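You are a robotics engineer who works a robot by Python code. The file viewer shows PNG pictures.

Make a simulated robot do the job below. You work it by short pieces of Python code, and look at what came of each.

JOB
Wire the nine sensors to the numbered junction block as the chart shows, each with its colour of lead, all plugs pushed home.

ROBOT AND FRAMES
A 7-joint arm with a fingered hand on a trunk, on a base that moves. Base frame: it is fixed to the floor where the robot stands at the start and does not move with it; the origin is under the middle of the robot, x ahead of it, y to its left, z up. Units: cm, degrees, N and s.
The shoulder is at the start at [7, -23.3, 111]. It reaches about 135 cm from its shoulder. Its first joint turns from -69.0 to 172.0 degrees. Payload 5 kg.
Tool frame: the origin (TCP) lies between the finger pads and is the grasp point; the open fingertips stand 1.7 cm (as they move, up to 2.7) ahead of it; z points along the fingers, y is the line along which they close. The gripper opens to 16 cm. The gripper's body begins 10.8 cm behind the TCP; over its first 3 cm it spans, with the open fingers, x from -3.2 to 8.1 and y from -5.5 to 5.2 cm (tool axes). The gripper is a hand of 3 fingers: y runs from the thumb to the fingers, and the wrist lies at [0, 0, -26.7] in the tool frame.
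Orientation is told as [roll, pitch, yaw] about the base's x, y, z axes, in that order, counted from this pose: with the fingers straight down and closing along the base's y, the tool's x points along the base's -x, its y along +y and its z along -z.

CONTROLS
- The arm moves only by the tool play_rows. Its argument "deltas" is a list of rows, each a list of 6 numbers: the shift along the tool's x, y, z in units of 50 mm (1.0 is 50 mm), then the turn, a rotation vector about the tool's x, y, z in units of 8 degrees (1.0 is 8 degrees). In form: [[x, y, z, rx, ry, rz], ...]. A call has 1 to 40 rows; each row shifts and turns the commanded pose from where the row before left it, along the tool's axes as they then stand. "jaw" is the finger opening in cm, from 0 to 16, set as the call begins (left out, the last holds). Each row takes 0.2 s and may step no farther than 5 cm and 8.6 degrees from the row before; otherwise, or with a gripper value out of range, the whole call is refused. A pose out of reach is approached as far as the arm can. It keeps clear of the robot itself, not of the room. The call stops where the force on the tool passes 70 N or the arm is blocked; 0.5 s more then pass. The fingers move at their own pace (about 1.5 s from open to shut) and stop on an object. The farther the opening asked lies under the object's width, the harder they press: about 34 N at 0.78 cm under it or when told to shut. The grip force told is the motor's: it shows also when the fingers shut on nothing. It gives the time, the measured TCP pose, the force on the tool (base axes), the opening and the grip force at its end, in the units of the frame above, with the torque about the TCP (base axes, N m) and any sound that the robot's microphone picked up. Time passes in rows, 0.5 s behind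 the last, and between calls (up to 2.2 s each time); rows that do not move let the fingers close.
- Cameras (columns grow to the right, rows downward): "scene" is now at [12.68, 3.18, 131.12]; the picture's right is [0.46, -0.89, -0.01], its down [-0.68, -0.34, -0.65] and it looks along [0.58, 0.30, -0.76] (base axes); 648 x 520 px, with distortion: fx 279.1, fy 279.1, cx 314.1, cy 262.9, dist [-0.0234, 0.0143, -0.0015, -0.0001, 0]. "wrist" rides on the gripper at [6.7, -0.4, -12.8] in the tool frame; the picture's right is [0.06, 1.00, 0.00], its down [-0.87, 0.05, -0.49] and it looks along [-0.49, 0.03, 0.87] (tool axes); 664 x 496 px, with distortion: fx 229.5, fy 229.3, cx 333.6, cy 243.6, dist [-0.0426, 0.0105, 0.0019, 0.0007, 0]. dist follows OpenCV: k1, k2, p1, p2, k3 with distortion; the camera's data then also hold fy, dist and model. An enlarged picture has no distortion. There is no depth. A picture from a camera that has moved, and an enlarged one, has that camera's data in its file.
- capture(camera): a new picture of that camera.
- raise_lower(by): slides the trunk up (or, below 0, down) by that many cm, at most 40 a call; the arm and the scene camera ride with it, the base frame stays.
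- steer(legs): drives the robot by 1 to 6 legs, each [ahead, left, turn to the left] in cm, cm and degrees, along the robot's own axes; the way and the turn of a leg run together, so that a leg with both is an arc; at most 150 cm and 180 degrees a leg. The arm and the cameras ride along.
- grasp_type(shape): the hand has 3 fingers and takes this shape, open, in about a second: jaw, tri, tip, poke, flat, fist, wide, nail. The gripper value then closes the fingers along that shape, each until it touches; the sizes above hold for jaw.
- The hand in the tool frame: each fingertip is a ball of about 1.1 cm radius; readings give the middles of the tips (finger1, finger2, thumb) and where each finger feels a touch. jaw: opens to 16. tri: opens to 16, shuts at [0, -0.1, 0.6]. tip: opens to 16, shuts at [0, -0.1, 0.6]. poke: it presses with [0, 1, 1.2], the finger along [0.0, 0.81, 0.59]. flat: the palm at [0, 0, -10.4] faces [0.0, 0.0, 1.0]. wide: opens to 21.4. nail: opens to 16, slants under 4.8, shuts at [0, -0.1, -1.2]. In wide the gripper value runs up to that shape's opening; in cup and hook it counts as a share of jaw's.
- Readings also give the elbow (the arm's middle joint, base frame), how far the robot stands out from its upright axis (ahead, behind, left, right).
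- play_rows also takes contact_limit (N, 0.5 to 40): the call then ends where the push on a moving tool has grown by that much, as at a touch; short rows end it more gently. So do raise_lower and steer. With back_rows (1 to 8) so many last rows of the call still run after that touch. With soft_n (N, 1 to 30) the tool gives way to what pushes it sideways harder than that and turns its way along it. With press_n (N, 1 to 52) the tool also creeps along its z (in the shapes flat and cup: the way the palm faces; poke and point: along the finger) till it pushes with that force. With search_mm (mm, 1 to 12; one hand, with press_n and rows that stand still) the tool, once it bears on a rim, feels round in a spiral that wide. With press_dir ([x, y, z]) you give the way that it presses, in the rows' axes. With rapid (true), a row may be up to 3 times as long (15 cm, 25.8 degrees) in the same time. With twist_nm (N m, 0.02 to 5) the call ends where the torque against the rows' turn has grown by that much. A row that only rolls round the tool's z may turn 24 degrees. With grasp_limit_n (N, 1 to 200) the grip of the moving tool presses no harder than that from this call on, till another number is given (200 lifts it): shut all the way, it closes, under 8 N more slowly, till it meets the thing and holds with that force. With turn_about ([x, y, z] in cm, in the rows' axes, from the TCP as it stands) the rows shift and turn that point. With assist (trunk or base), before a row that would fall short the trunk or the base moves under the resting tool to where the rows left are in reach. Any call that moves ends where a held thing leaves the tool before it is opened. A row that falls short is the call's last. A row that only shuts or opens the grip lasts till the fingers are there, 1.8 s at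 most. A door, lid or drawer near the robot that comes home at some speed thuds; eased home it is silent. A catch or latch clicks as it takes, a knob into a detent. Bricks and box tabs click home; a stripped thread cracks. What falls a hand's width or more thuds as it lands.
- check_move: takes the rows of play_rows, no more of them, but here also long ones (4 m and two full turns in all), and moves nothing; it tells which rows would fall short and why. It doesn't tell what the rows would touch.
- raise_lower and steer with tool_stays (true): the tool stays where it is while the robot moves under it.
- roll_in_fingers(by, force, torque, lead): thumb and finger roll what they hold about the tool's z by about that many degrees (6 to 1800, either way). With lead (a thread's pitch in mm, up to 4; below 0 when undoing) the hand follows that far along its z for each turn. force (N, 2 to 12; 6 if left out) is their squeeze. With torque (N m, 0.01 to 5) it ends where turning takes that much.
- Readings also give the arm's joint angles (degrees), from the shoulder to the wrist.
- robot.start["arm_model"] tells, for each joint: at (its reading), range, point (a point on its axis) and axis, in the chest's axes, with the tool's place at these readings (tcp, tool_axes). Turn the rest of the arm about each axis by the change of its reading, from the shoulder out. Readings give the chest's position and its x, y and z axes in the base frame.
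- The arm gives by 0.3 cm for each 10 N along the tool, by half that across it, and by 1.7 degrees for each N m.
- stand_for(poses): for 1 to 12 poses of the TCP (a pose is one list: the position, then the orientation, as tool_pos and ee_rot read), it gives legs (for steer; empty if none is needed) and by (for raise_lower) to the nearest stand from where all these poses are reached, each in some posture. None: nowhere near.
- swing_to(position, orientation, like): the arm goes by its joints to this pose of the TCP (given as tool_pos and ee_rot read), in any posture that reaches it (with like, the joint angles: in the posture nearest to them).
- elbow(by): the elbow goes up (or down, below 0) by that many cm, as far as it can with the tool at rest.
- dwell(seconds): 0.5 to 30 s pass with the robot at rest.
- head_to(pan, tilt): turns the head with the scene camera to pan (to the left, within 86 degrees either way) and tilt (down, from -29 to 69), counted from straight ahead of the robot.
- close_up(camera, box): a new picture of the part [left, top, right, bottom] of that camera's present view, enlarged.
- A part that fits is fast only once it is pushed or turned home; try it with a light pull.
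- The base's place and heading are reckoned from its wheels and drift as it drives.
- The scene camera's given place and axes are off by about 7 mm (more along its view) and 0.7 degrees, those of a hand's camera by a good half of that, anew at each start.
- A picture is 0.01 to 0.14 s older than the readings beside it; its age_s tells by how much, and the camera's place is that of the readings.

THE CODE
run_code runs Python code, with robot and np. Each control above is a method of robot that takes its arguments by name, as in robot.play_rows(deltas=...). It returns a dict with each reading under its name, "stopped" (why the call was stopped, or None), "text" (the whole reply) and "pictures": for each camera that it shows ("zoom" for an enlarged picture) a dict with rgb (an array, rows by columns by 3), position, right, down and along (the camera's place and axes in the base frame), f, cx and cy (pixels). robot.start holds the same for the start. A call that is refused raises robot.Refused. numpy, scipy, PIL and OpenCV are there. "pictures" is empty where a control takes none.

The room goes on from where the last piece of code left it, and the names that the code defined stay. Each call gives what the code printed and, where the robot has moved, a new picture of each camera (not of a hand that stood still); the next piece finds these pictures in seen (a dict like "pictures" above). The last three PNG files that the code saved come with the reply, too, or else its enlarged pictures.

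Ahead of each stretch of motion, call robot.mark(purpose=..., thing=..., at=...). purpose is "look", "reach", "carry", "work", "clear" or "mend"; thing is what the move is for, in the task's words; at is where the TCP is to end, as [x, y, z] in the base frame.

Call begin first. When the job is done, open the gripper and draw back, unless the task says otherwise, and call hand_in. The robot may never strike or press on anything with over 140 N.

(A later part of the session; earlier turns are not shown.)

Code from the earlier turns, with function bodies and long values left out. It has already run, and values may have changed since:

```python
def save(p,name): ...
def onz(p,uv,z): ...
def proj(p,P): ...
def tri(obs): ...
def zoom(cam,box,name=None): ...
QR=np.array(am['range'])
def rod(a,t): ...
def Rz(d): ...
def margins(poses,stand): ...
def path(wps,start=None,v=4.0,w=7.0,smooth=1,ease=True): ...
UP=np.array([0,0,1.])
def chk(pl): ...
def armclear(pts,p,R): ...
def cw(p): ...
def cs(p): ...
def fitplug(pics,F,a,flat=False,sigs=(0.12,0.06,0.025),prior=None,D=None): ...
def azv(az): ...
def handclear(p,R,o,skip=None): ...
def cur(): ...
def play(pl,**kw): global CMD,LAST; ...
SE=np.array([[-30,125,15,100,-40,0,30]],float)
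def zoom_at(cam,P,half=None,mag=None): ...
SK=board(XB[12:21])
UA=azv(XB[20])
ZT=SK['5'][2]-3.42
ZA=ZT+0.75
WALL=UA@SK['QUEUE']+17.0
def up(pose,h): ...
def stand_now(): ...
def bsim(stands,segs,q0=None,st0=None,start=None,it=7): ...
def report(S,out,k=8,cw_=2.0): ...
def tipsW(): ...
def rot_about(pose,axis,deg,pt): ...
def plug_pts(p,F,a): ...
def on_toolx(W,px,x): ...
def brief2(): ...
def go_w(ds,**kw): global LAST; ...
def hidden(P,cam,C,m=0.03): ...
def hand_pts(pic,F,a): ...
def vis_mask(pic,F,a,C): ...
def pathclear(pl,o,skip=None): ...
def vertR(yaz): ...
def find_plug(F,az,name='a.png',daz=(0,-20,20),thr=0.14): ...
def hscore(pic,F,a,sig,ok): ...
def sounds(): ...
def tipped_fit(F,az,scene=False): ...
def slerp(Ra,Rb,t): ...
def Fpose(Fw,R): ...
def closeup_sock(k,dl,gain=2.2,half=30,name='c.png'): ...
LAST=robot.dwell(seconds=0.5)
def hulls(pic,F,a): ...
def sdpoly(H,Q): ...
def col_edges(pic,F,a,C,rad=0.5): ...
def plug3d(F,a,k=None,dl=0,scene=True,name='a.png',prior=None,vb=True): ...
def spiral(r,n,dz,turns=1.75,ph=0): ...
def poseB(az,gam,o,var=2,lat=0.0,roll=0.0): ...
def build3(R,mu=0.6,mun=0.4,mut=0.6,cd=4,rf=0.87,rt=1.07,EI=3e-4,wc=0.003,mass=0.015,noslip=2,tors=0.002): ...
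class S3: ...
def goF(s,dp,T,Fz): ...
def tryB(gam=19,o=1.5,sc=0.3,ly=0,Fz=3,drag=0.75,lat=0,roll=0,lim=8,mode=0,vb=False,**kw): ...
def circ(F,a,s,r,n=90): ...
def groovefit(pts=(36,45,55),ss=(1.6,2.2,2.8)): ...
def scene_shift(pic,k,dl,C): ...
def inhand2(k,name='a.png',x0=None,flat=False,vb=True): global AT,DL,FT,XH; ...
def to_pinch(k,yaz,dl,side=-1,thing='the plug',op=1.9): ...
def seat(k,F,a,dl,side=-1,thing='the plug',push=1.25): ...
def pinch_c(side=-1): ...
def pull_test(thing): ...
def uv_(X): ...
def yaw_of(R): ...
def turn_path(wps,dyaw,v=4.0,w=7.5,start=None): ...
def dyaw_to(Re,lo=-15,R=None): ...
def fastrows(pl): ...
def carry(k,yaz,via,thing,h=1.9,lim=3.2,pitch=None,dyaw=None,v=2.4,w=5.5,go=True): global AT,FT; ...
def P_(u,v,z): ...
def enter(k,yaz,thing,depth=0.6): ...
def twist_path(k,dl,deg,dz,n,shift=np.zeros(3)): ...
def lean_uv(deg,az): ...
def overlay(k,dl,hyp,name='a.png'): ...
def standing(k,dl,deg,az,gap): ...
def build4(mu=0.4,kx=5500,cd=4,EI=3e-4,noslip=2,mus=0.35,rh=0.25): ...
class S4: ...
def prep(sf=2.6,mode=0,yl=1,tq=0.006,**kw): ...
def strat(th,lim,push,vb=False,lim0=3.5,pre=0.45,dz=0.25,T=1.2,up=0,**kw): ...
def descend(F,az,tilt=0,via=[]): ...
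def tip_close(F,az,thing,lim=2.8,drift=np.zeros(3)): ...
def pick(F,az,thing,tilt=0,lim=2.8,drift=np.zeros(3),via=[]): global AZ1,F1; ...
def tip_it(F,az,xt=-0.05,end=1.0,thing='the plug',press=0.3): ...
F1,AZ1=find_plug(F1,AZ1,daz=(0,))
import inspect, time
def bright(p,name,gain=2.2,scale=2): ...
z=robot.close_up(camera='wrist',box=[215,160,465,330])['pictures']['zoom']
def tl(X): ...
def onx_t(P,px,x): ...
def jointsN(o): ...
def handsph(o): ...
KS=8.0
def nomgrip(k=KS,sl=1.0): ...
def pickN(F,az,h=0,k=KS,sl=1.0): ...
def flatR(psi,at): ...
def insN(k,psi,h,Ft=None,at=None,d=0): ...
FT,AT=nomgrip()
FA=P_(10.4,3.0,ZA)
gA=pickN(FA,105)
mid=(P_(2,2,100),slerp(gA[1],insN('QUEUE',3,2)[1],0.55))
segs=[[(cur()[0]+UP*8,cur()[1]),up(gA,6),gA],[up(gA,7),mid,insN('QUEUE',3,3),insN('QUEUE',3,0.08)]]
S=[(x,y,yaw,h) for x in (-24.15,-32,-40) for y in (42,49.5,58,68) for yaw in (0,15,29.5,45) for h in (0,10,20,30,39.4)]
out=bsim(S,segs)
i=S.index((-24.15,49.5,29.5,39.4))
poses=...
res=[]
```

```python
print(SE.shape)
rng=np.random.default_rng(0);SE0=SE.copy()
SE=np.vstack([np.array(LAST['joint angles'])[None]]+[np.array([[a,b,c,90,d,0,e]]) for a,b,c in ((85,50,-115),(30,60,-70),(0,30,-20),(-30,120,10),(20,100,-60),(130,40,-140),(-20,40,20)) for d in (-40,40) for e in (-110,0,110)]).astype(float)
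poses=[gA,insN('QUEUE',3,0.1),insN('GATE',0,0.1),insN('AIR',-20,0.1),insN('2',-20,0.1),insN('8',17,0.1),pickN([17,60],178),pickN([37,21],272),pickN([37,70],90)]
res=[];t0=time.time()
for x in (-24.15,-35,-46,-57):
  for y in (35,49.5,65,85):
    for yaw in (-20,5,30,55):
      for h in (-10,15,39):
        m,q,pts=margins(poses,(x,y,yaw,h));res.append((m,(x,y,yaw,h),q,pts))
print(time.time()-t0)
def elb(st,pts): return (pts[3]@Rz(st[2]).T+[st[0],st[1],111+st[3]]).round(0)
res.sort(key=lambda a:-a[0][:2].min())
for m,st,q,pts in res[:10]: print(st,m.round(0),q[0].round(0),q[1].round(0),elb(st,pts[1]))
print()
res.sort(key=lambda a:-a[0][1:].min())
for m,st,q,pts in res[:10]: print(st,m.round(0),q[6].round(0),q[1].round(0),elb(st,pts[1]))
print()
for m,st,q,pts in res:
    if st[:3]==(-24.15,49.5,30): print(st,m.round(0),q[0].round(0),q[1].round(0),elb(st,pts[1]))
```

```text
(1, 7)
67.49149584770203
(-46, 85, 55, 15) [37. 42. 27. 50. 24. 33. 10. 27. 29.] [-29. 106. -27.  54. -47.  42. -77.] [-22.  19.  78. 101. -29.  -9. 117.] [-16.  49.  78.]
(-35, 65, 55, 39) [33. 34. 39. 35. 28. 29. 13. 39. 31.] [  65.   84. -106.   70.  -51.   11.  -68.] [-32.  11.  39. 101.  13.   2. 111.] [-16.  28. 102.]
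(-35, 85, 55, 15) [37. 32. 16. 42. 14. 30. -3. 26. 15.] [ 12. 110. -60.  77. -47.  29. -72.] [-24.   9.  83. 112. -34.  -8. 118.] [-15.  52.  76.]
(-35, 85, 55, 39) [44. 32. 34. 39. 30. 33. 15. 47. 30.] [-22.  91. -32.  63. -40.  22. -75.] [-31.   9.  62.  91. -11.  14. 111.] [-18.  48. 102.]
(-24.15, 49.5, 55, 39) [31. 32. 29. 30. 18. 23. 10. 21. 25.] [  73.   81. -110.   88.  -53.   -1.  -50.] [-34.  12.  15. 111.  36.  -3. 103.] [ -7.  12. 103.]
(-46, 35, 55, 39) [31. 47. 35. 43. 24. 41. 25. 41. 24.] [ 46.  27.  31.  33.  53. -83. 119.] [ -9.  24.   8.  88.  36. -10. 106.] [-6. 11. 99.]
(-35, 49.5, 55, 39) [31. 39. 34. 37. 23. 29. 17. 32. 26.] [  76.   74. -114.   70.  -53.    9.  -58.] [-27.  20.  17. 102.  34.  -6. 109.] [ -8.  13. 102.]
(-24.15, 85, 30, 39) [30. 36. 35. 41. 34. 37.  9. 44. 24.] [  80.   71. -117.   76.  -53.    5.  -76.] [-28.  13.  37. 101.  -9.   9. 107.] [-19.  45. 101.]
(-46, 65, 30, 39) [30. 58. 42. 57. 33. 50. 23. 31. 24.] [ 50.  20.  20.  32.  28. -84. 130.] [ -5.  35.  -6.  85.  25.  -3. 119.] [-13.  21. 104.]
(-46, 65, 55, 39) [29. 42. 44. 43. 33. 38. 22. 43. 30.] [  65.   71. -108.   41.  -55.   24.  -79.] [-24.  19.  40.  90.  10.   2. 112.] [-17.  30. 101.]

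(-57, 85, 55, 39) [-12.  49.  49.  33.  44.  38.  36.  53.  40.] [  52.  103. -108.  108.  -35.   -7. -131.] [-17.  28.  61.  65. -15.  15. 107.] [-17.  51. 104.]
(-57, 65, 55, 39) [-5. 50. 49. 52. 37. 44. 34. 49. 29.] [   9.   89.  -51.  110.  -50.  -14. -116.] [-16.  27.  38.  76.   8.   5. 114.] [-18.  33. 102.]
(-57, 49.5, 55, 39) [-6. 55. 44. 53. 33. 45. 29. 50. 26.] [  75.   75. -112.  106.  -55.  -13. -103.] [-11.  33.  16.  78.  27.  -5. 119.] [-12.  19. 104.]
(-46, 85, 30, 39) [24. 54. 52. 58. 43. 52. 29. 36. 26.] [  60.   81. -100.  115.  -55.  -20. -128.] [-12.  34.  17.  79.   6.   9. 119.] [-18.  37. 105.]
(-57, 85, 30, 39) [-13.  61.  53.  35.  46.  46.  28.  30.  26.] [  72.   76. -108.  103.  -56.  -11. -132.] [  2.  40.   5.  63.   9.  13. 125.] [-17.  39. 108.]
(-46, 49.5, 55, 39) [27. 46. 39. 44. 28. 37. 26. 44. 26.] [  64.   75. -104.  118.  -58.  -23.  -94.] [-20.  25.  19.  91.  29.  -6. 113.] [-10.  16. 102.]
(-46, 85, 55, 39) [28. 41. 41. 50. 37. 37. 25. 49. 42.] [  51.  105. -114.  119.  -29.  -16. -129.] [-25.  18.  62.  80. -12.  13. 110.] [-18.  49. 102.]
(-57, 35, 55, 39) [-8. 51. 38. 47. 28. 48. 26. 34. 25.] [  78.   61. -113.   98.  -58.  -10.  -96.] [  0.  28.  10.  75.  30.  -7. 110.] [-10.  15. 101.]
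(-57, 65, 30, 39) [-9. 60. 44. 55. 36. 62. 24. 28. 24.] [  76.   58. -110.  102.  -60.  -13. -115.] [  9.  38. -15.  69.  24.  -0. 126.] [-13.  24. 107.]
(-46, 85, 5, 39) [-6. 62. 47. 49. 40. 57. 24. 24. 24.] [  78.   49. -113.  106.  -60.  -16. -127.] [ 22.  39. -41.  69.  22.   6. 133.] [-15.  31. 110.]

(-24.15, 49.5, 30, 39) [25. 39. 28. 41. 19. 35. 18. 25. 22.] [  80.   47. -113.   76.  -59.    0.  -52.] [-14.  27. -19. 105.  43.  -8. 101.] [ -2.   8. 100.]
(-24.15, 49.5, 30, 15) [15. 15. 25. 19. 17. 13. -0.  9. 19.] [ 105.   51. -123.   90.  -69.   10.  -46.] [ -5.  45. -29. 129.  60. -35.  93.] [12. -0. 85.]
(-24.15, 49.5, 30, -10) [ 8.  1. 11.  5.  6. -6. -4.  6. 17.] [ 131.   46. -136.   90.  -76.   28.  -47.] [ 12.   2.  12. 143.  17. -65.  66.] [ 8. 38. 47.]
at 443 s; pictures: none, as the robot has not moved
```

```python
SEW=SE.copy()
SE=np.array([[10,30,0,80,20,-70,e] for e in (-120,0,120)],float)
poses=[gA,pickN(P_(12,-3,ZA),40),insN('QUEUE',3,0.1),insN('GATE',0,0.1),insN('AIR',-20,0.1),insN('2',-20,0.1),insN('8',17,0.1),pickN([17,60],178),pickN([37,21],272),pickN([37,70],90),pickN([27,42],235),pickN([24,29],222)]
res=[];t0=time.time()
for x in (-30,-38,-46,-54):
  for y in (55,70,85,100):
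    for yaw in (-15,0,15,30,45):
      for h in (39,44):
        st=(x,y,yaw,h);m,q,pts=margins(poses,st)
        c=[min(armclear(pts[i]@Rz(yaw).T+[x,y,111+h],np.array(poses[i][0]),poses[i][1])[0][:3]) for i in range(len(poses))]
        res.append((m,st,q,pts,c))
print(time.time()-t0)
res.sort(key=lambda a:-min(a[0].min(),(min(a[4])-4)*3))
for m,st,q,pts,c in res[:12]: print(st,m.round(0),min(c))
m,st,q,pts,c=res[0]
for i in range(len(poses)): print(q[i].round(0),elb(st,pts[i]),c[i])
```

```text
14.894073724746704
(-38, 100, 30, 44) [28. 15. 47. 48. 42. 37. 42. 15. 19. 21.  9. 12.] 7.4
(-46, 85, 45, 44) [22. 14. 42. 44. 48. 31. 37. 15. 16. 23.  9. 10.] 7.4
(-30, 100, 45, 44) [22. 29. 32. 27. 45. 25. 28.  9. 16. 13.  8. 10.] 7.4
(-30, 100, 30, 44) [28. 30. 39. 40. 47. 35. 37. 10. 16. 25.  8. 10.] 7.4
(-30, 55, 15, 44) [23. 24. 48. 29. 40. 23. 51.  8.  8.  9.  8.  8.] 7.4
(-46, 70, 30, 44) [18. 18. 54. 39. 56. 28. 51. 17. 19. 18.  8.  8.] 7.4
(-30, 55, 30, 44) [17. 17. 42. 28. 36. 24. 37.  9.  8. 20.  9.  9.] 7.4
(-38, 55, 30, 44) [29. 25. 48. 29. 41. 26. 45.  8.  9. 19.  8.  8.] 7.4
(-38, 100, 45, 44) [31. 19. 35. 33. 38. 30. 31.  8. 20. 18.  9. 12.] 7.4
(-38, 85, 30, 44) [29. 32. 47. 43. 52. 31. 43. 24. 22. 18.  8.  8.] 7.4
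(-30, 70, 0, 44) [22. 27. 46. 35. 50. 29. 51. 20. 10.  8.  8.  8.] 7.4
(-38, 85, 45, 44) [24. 29. 35. 37. 43. 32. 31. 11. 13. 27.  8.  9.] 7.4
[ 39.  35.  40.  30.  22. -80. 114.] [ 23.  69. 122.] 42.6
[  40.   45.   33.   17.  -21.  -74. -141.] [ 23.  62. 128.] 33.6
[-19.  31.  32.  72.  -5.  23. 116.] [-16.  51. 110.] 27.5
[-18.  31.   0.  90.  29.   2. 118.] [-16.  52. 109.] 54.8
[ -8.  39.  39.  44.   1.  25. 118.] [ -5.  49. 114.] 10.8
[-24.  30.   1.  89.  47.  -5. 121.] [-20.  51. 110.] 50.7
[-20.  43.  35.  44. -29.  53. 107.] [-10.  44. 117.] 7.4
[ -51.   68.   15.  113.  -59.  -26. -153.] [ -6.  32. 140.] 45.8
[  9.  31.  66.  62.  42. -96. -92.] [  3.  60. 110.] 8.7
[  9.  75. -38.  97. -63. -18. -59.] [ 11.  40. 139.] 44.8
[   2.    8.   67.   97.    5. -106.  -15.] [-12.  75. 100.] 30.6
[   2.   16.   77.   87.    6. -103.  -13.] [ -9.  69. 102.] 20.5
at 443 s; pictures: none, as the robot has not moved
```

```python
p,R=cur();print(F1,AZ1)
tg=(p+UP*4.5+UA*1.8,vertR(285))
robot.mark(purpose='mend',thing='yellow lead for QUEUE: lift the hand to change its shape',at=list(map(float,tg[0])))
play(path([(p+UP*1.5,R),tg],v=2.0,w=4))
LAST=robot.grasp_type(shape='nail');brief2()
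g0=pickN(F1+UA*2.0,AZ1,h=5.0)
pl=[cur()]*3+path([(g0[0]+UP*1.5,vertR(262)),g0],v=1.5,w=7)
robot.mark(purpose='reach',thing='yellow lead for QUEUE, first plug',at=list(map(float,g0[0])))
chk(pl);print(pathclear(pl[6:],4.6))
```

```text
[65.51 50.32 84.75] 107.66535080726464
t 444.6 stop None pos [67.85 49.29 91.  ] err [ 0.24 -0.09  0.07] ang 0.4 F [0.4, 0.2, -0.9] open 1.95 grip 0.1 q [88.6, 49.2, -117.2, 84.9, -62.2, 1.2, -128.8] elb [47.55, 17.26, 147.96]
    torque: [0.03, 0.01, 0.01] | fingertips: [[1.49, 2.01, 0.57], [-1.5, 2.07, 0.6], [-0.02, -2.23, 0.5]] | joints allow a turn about the tool's z of: [310.0, -50.0]
t 445.6 None h [6.36 6.38 6.37] p [67.67 49.22 90.99] F [0.0, -0.3, 0.6] op 15.9 0.0 tips [[1.48, 8.96, 0.67], [-1.48, 8.84, 0.67], [0.01, -9.03, 0.57]] touch None
every row is in reach
fingertips at the last pose, as now bent (base frame): [[60.8, 43.3, 88.0], [59.5, 46.0, 88.0], [76.3, 52.4, 88.2]]
{'table': 4.86, 'wall': -1.97, 'sens': 1.62, 'block': 10.7, 'chart': 36.32, 'plugs': 6.37}
at 446 s; pictures: scene, wrist
```

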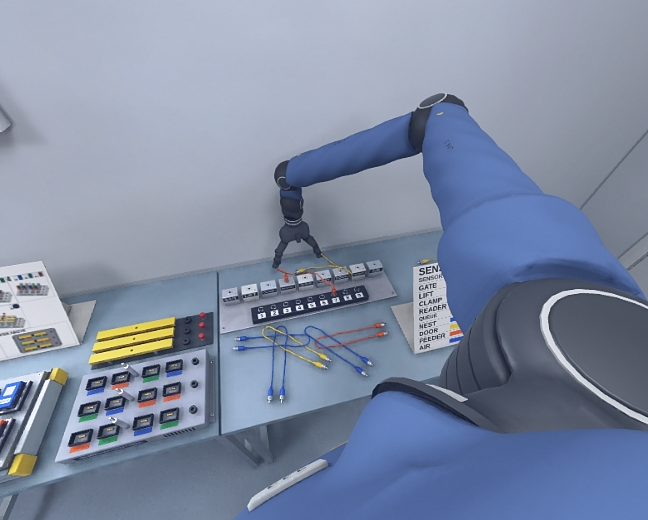

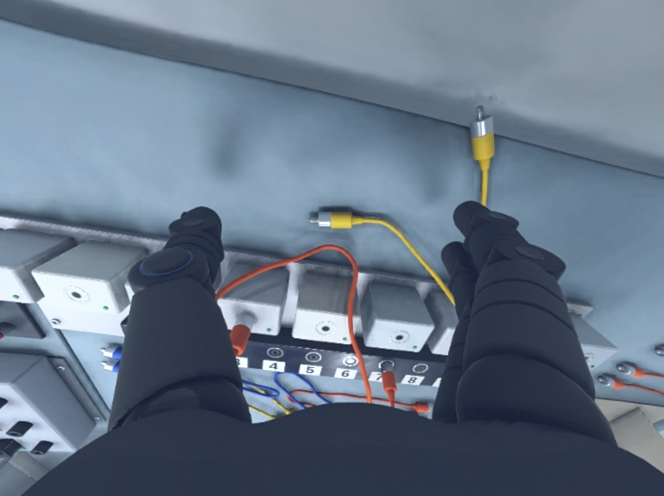

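```python
Wn=cw(seen['wrist']);Zo=cw(z)
t=tri([(Zo,(555/1.8,508/1.8)),(Wn,(330,247))]);print('orange apex',t,uv_(t[0]))
zs=cs(zoom_at('scene',[P_(12,12,ZT),P_(-2,-14,90)]));save(zs,'b.png')
F1,AZ1=find_plug(F1,AZ1,'a.png',daz=(0,));print(uv_(F1))
for h in (0.2,2,4,6):
    X=onz(Wn,(330,247),ZT+h);print(h,uv_(X),proj(zs,X))
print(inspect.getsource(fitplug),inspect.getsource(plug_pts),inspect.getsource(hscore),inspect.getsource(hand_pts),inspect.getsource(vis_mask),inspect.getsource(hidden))
```

```text
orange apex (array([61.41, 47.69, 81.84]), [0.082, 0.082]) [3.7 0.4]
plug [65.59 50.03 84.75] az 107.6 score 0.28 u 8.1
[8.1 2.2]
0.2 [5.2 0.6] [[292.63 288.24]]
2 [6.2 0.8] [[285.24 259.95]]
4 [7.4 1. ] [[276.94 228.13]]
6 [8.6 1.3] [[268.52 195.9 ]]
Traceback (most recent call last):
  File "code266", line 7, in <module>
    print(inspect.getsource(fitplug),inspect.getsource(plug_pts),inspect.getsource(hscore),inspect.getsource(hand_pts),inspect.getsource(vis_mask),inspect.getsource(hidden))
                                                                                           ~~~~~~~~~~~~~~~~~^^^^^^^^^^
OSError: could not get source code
at 446 s; pictures: b.png, a.png
```

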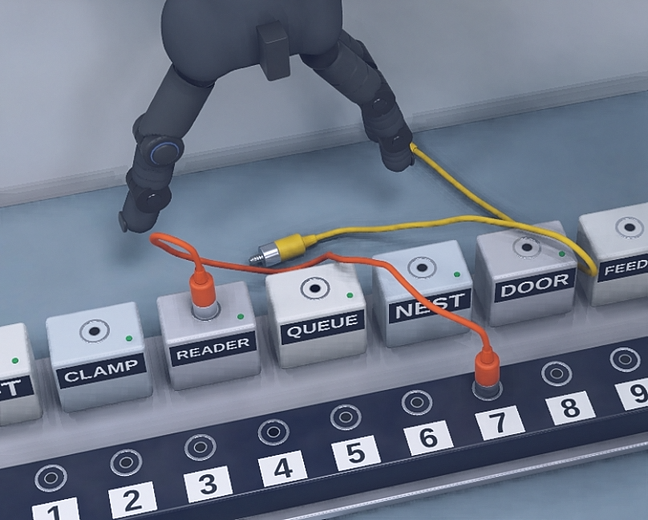

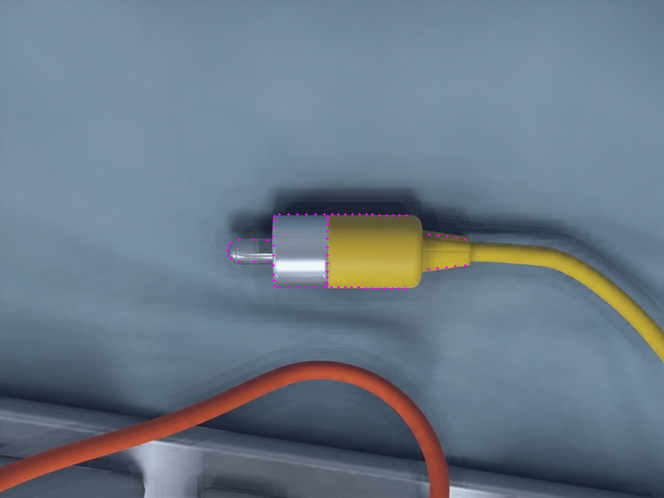

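```python
g0=pickN(F1+UA*2.0,AZ1,h=5.6);p,R=cur()
pl=path([(p+UP*0.6,vertR(280))],v=0.3,w=2.5,ease=False);pl+=path([(g0[0]+UP*0.6,vertR(255)),g0],start=pl[-1],v=1.5,w=8)[1:]
print(len(pl))
play(pl,jaw=5.0);brief2()
F1,AZ1=find_plug(F1,AZ1,'a.png',daz=(0,));T=tipsW();print([uv_(t) for t in T])
zs=cs(zoom_at('scene',[cur()[0]+UP*6,cur()[0]-UP*7]));save(zs,'b.png')
```

```text
15
t 448.8 stop None pos [68.3  48.25 89.36] err [-0.05  0.12 -0.07] ang 0.8 F [0.3, -0.7, 0.4] open 4.97 grip 0.0 q [80.4, 51.3, -105.5, 82.9, -65.9, -3.9, -53.8] elb [46.58, 15.43, 142.93]
    torque: [0.03, -0.01, -0.03] | fingertips: [[1.51, 3.6, -1.06], [-1.47, 3.54, -0.99], [-0.06, -3.67, -1.14]] | joints allow a turn about the tool's z of: [230.0, -130.0]
t 448.8 None h [6.38 6.31 6.55] p [68.3  48.25 89.36] F [0.3, -0.7, 0.4] op 4.97 0.0 tips [[1.51, 3.6, -1.06], [-1.47, 3.54, -0.99], [-0.06, -3.67, -1.14]] touch None
plug [65.57 49.99 84.75] az 107.4 score 0.26 u 8.1
[array([ 7.7, -2.5]), array([6.8, 0.4]), array([14.1,  1.3])]
at 449 s; pictures: scene, wrist, a.png, b.png
```

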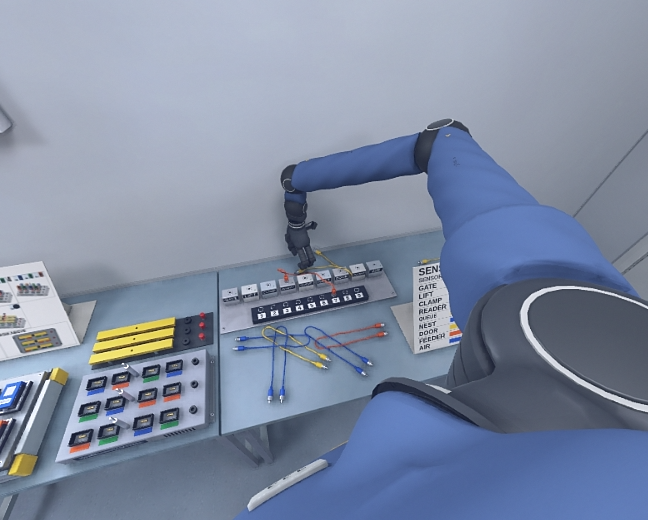

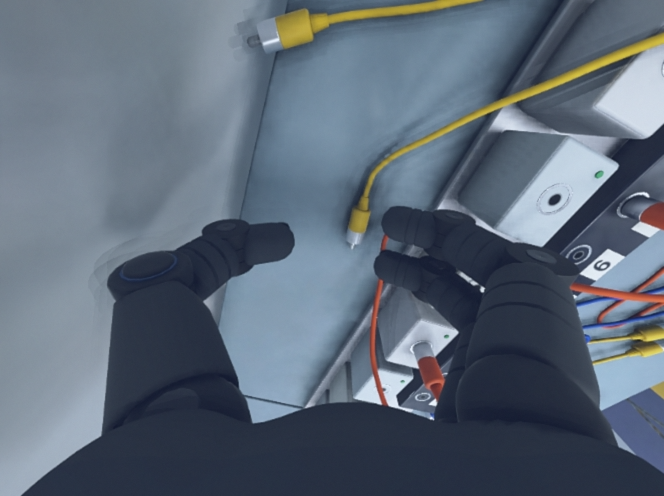

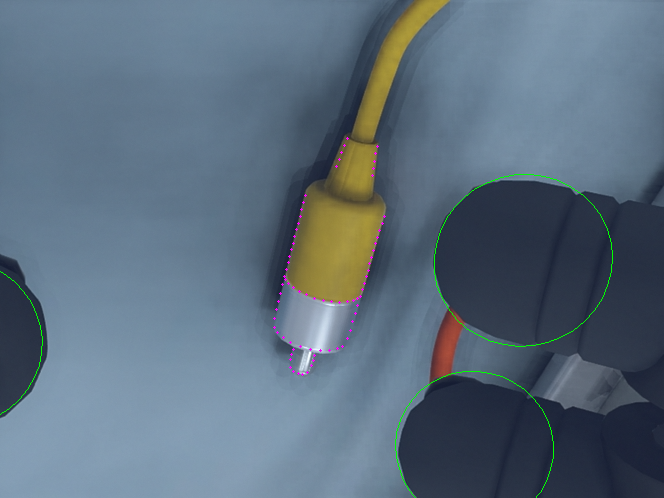

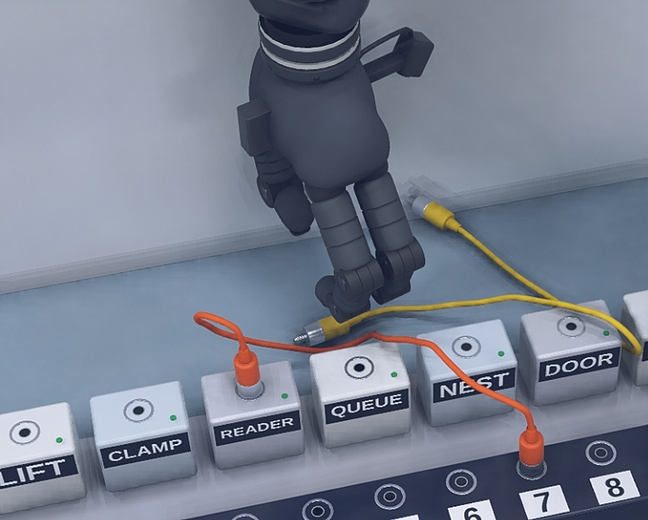

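```python
Wn=cw(seen['wrist'])
for n,px,x in (('th kn',(148,267),1.5),('th j',(228,226),1.25),('f1 j',(455,217),2.55),('f1 kn',(545,255),2.85)): print(n,on_toolx(Wn,px,x))
print([j.round(2).tolist() for j in jointsN(5.0)[1:]])
a=cw(zoom('wrist',[60,200,260,350]));bright(a,'a.png',1.3,1.5)
a2=cw(zoom('wrist',[200,0,330,97]));bright(a2,'c.png',1.3,1.5)
g1=pickN(F1+UA*2.0,AZ1,h=0.25);print(handclear(*g1,5.0))
```

```text
th kn [ 1.5  -7.25 -6.13]
th j [ 1.25 -5.93 -1.92]
f1 j [ 2.55  5.96 -2.16]
f1 kn [ 2.85  7.38 -6.16]
[[[-1.5, 3.55, -1.03], [-1.5, 5.83, -2.11], [-1.5, 7.18, -5.66], [-1.5, 3.4, -11.5]], [[0.0, -3.83, -1.12], [0.0, -5.98, -2.38], [0.0, -7.92, -5.74], [0.0, -3.4, -11.5]]]
{'table': 0.08, 'wall': -2.09, 'sens': -0.21, 'block': 8.77, 'chart': 36.91, 'plugs': 6.48}
at 449 s; pictures: a.png, c.png
```

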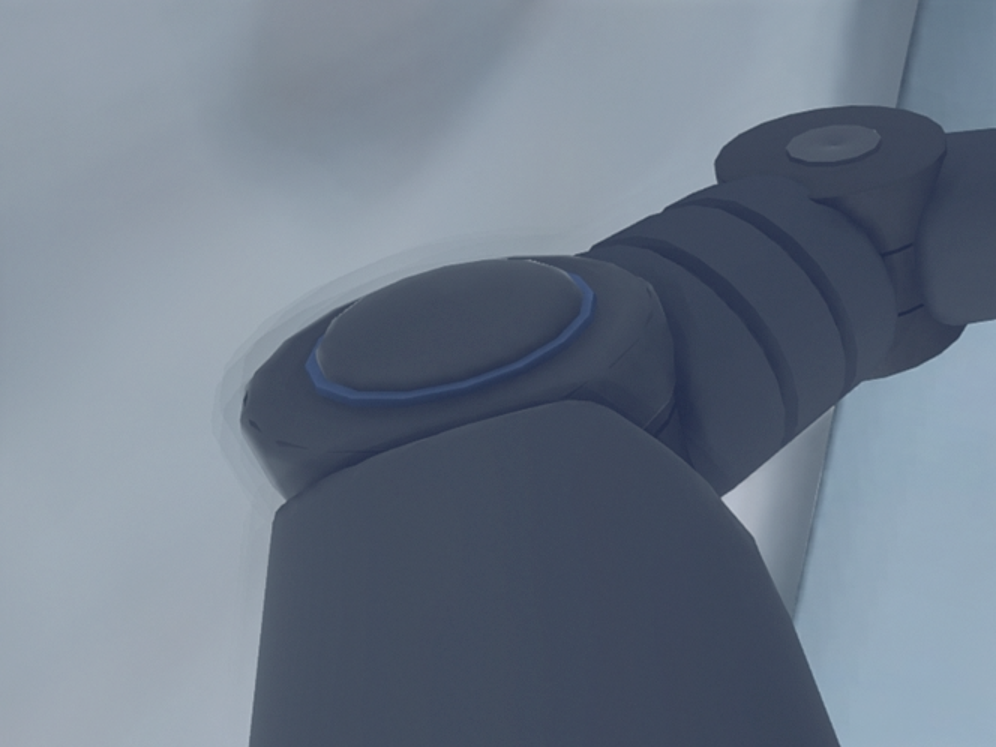

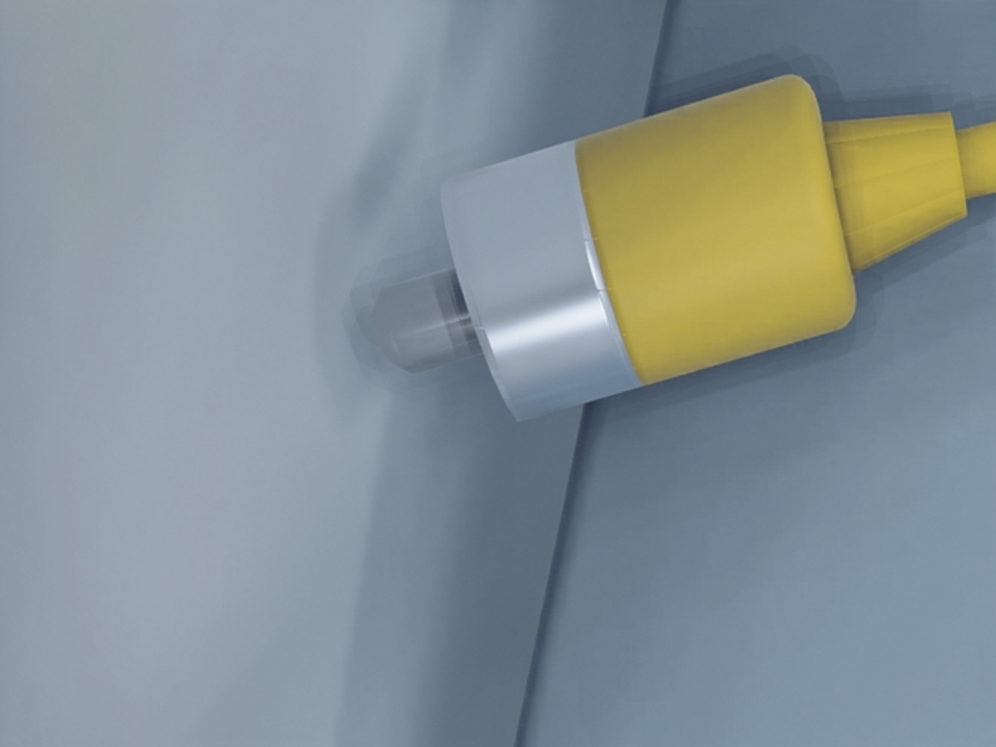

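```python
def jointsN(o):
    d=o-1.6;J=[]
    for x in (1.5,-1.5): J.append(np.array([[x,1.05+o/2,-1.2+0.05*d],[x,4.4+0.46*d,-1.7-0.13*d],[x,6.16+0.36*d,-5.66-0.14*d],[x,3.4,-11.5]]))
    J.append(np.array([[0,-1.33-o/2+0.05*d,-1.36+0.07*d],[0,-4.55-0.41*d,-1.97],[0,-6.8-0.14*d,-5.74-0.11*d],[0,-3.4,-11.5]]));return J
a=azv(AZ1);l=np.cross(UP,a);p,R=cur();T=tipsW()
print('lateral',(T-F1)@l,'s',-(T-F1)@a)
g1=rot_about((p,R),a,-2.5,T[1]);TP=np.array(LAST['fingertips']);Tn=TP@g1[1].T+g1[0];print(Tn[:,2]-ZT)
if Tn[2,2]>T[2,2]: g1=rot_about((p,R),a,2.5,T[1]);Tn=TP@g1[1].T+g1[0]
g1=(g1[0]+l*(1.62-(Tn[1]-F1)@l)+UP*(ZT+1.4-Tn[1,2]),g1[1]);print(TP@g1[1].T+g1[0]-[0,0,ZT],handclear(*g1,5.0))
robot.mark(purpose='reach',thing='yellow lead for QUEUE, first plug',at=list(map(float,g1[0])))
play(path([up(g1,1.5),g1],v=0.5,w=3,ease=False),contact_limit=4);brief2()
F1,AZ1=find_plug(F1,AZ1,'a.png',daz=(0,),thr=0.05)
zs=cs(zoom_at('scene',[cur()[0]+UP*8,cur()[0]-UP*2]));save(zs,'b.png')
```

```text
lateral [ 1.29  1.64 -5.7 ] s [4.47 1.51 1.92]
[6.39 6.31 6.87]
[[65.69 45.35  1.45]
 [64.47 48.07  1.4 ]
 [71.59 49.87  1.31]] {'table': 0.18, 'wall': -1.64, 'sens': -0.07, 'block': 8.99, 'chart': 37.67, 'plugs': 6.31}
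t 451.4 stop None pos [68.12 48.16 84.24] err [-0.15 -0.08 -0.05] ang 0.5 F [-0.1, 0.5, 0.4] open 4.97 grip 0.1 q [76.9, 48.4, -105.9, 76.9, -64.4, -1.5, -56.6] elb [46.93, 17.98, 140.49]
    torque: [0.01, 0.09, 0.02] | fingertips: [[1.51, 3.6, -1.06], [-1.47, 3.54, -0.99], [-0.06, -3.67, -1.14]] | touch: [-, [-1.94, 8.37, -5.43], -] | joints allow a turn about the tool's z of: [240.0, -130.0]
t 451.4 None h [1.42 1.38 1.24] p [68.11 48.16 84.24] F [-0.1, 0.5, 0.4] op 4.97 0.1 tips [[1.51, 3.6, -1.06], [-1.47, 3.54, -0.99], [-0.06, -3.67, -1.14]] touch [None, [-1.94, 8.37, -5.43], None]
plug [65.53 49.98 84.75] az 107.8 score 0.22 u 8.1
at 451 s; pictures: scene, wrist, a.png, b.png
```

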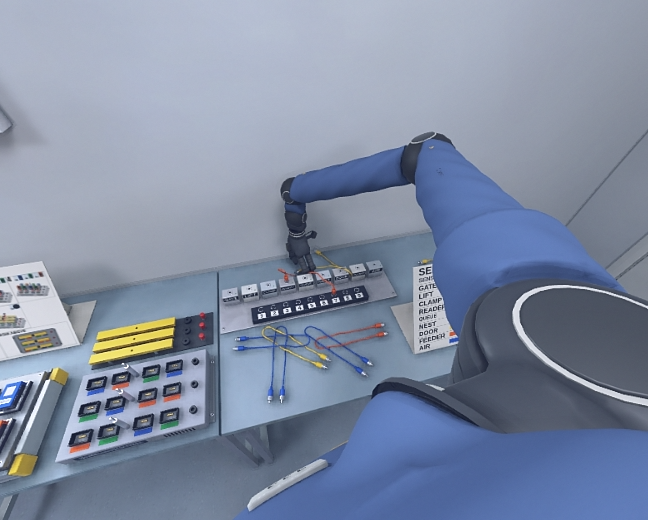

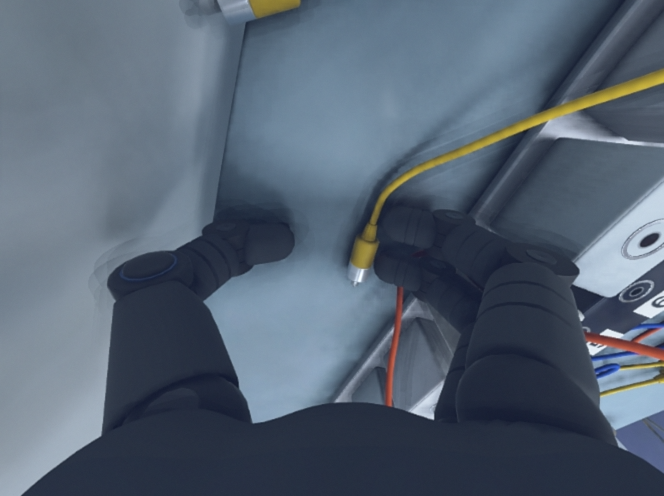

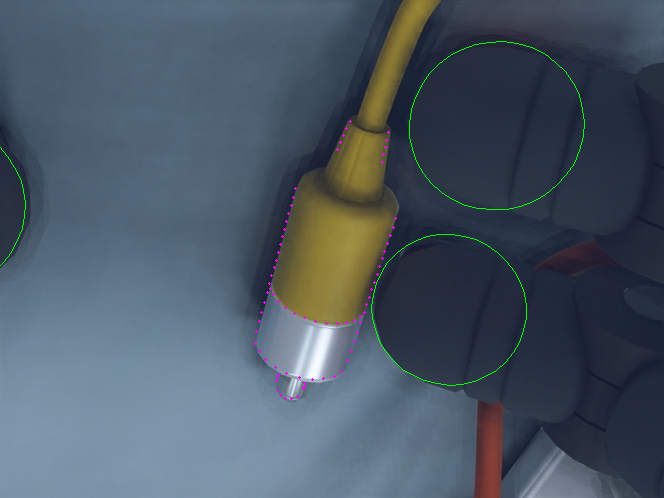

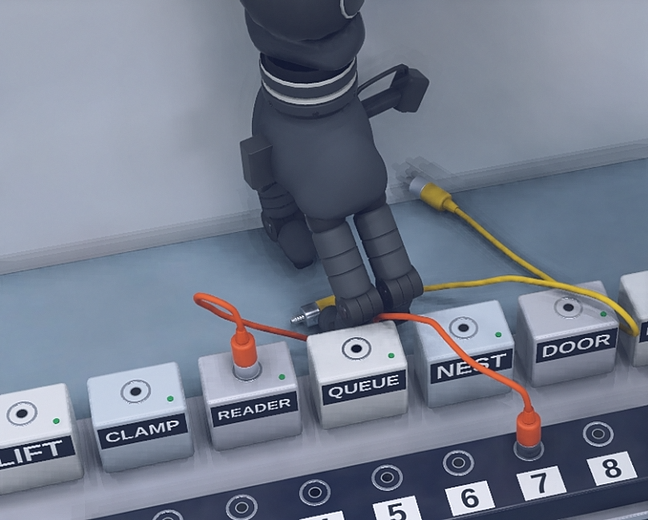

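```python
a=azv(AZ1);l=np.cross(UP,a);p,R=cur()
g2=(p-l*0.15+a*0.15+UP*(ZT-0.02-p[2]),vertR(yaw_of(R)));print(g2[0],handclear(*g2,2.2))
pl=[(p+(g2[0]-p)*[1,1,0]*0.6+UP*0.05,R)]*2
pl=[(p,R)]+pl+path([g2],start=pl[-1],v=0.1,w=1.0,ease=False)[1:]
play(pl,jaw=2.1);brief2()
F1,AZ1=find_plug(F1-l*1.4,AZ1,'a.png',thr=0.05);a=azv(AZ1);l=np.cross(UP,a);T=tipsW();print('lateral',(T-F1)@l,'s',-(T-F1)@a,'skew',yaw_of(cur()[1])-90-AZ1)
```

```text
[68.21 48.35 83.98] {'table': 0.18, 'wall': -1.03, 'sens': 0.47, 'block': 9.43, 'chart': 37.04, 'plugs': 6.31}
t 453.1 stop None pos [68.36 48.35 83.99] err [ 0.14 -0.    0.01] ang 0.4 F [0.2, -0.5, -0.4] open 1.92 grip 0.1 q [76.6, 49.0, -105.9, 78.7, -62.8, -4.4, -55.6] elb [46.94, 17.24, 139.98]
    torque: [0.03, -0.04, 0.0] | fingertips: [[1.52, 2.08, -1.24], [-1.5, 2.05, -1.24], [-0.05, -2.16, -1.26]] | joints allow a turn about the tool's z of: [240.0, -130.0]
t 453.1 None h [1.23 1.22 1.26] p [68.35 48.35 83.99] F [0.2, -0.5, -0.4] op 1.92 0.1 tips [[1.52, 2.08, -1.24], [-1.5, 2.05, -1.24], [-0.05, -2.16, -1.26]] touch None
plug [67.53 50.51 84.75] az 104.2 score 0.24 u 10.1
lateral [ 1.48  2.04 -2.37] s [4.18 1.21 1.82] skew -348.79453567175244
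at 453 s; pictures: scene, wrist, a.png
```

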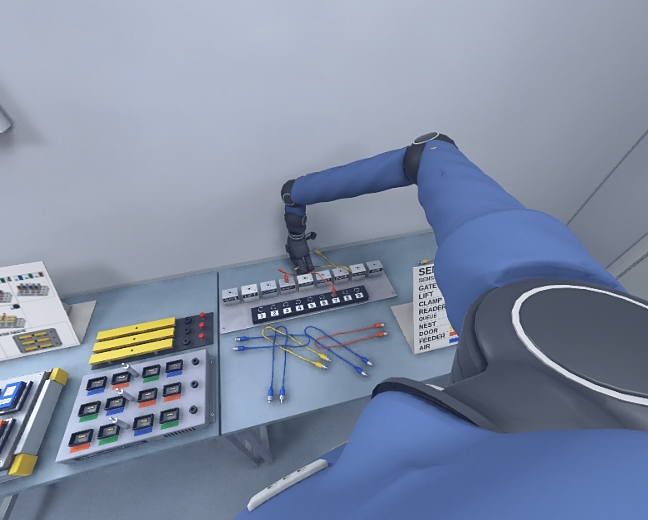

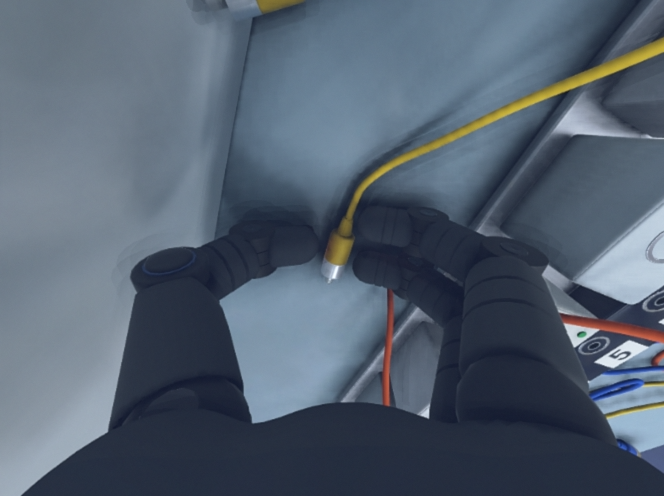

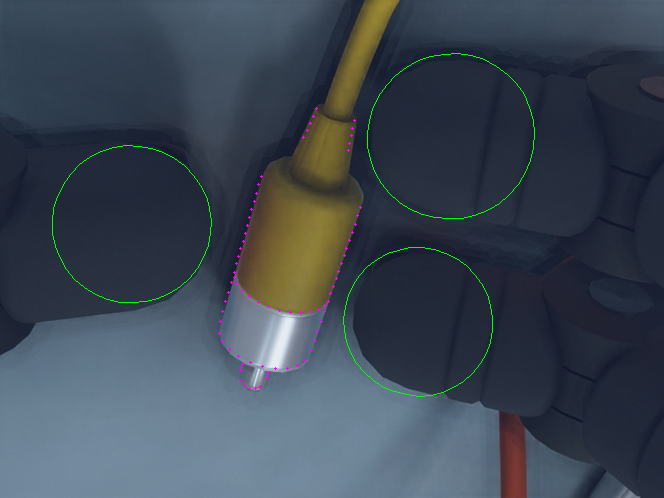

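```python
a=azv(AZ1);robot.mark(purpose='reach',thing='yellow lead for QUEUE, first plug',at=list(map(float,cur()[0]-UP*0.2)))
go_w([a*0.08-UP*0.08,0*UP,0*UP],press_n=3);brief2()
go_w([0*UP]*3,jaw=0,grasp_limit_n=5,press_n=3);brief2()
F1,AZ1=find_plug(F1,AZ1,'a.png',thr=0.05);a=azv(AZ1);l=np.cross(UP,a);T=tipsW();print('lateral',(T-F1)@l,'s',-(T-F1)@a,'skew',(yaw_of(cur()[1])-90-AZ1)%360)
```

```text
t 454.1 None h [1.1  1.09 1.26] p [68.26 48.51 83.86] F [-0.06, 0.14, 2.17] op 2.1 0.1 tips [[1.52, 2.08, -1.24], [-1.5, 2.05, -1.24], [-0.04, -2.19, -1.39]] touch [[1.42, 2.01, -0.24], [-1.57, 1.87, -0.21], [0.04, -2.19, -0.16]]
t 455.2 None h [1.13 1.07 1.19] p [68.25 48.47 83.86] F [-0.58, -0.56, 3.51] op 0.93 5.4 tips [[1.49, 1.39, -1.26], [-1.43, 1.48, -1.21], [0.08, -1.64, -1.32]] touch [[1.59, 0.85, -0.56], [-1.39, 0.97, -0.73], [-0.08, -0.96, -0.92]]
plug [67.53 50.74 84.75] az 108.4 score 0.16 u 10.2
lateral [ 1.24  1.68 -1.6 ] s [4.02 1.14 2.25] skew 6.995555120407062
at 455 s; pictures: scene, wrist, a.png
```

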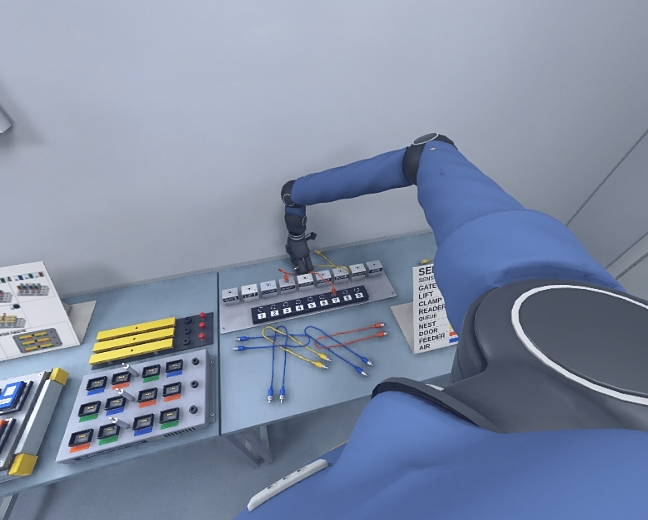

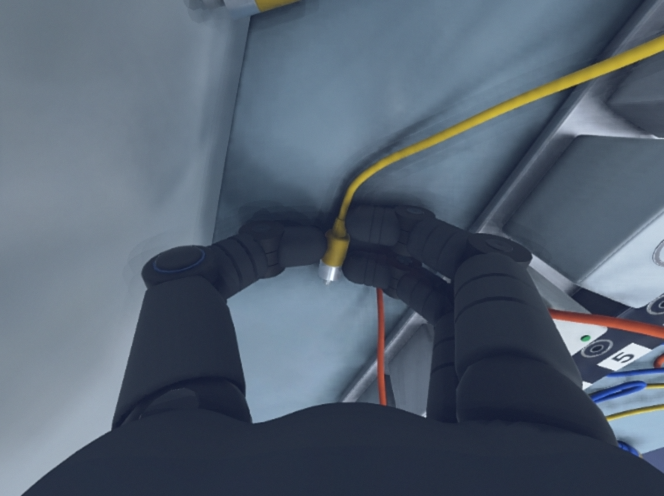

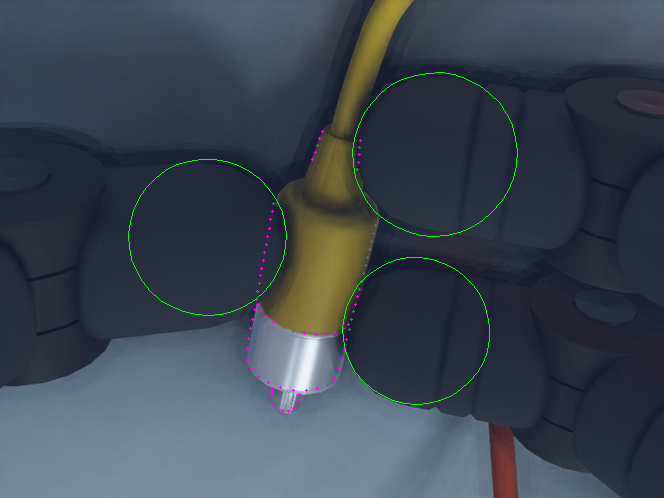

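```python
robot.mark(purpose='carry',thing='yellow plug for QUEUE',at=list(map(float,cur()[0]+UP*4)))
go_w([UP*0.4,UP*0.8,UP*0.8,UP*1.0,UP*1.0,UP*0.5]);brief2()
zz=zoom('wrist',[283,205,393,288]);bright(zz,'a.png',1.3,1.3)
zs=cs(zoom_at('scene',[cur()[0]+UP*3,cur()[0]-UP*3]));save(zs,'b.png')
```

```text
t 456.9 None h [5.4  5.31 5.46] p [68.36 48.52 88.12] F [-0.6, -1.2, -0.2] op 0.81 4.7 tips [[1.49, 1.39, -1.26], [-1.54, 1.38, -1.18], [0.08, -1.64, -1.32]] touch [[1.53, 0.43, -0.9], [-1.44, 0.55, -1.0], [-0.23, -0.74, -1.01]]
at 459 s; pictures: scene, wrist, a.png, b.png
```

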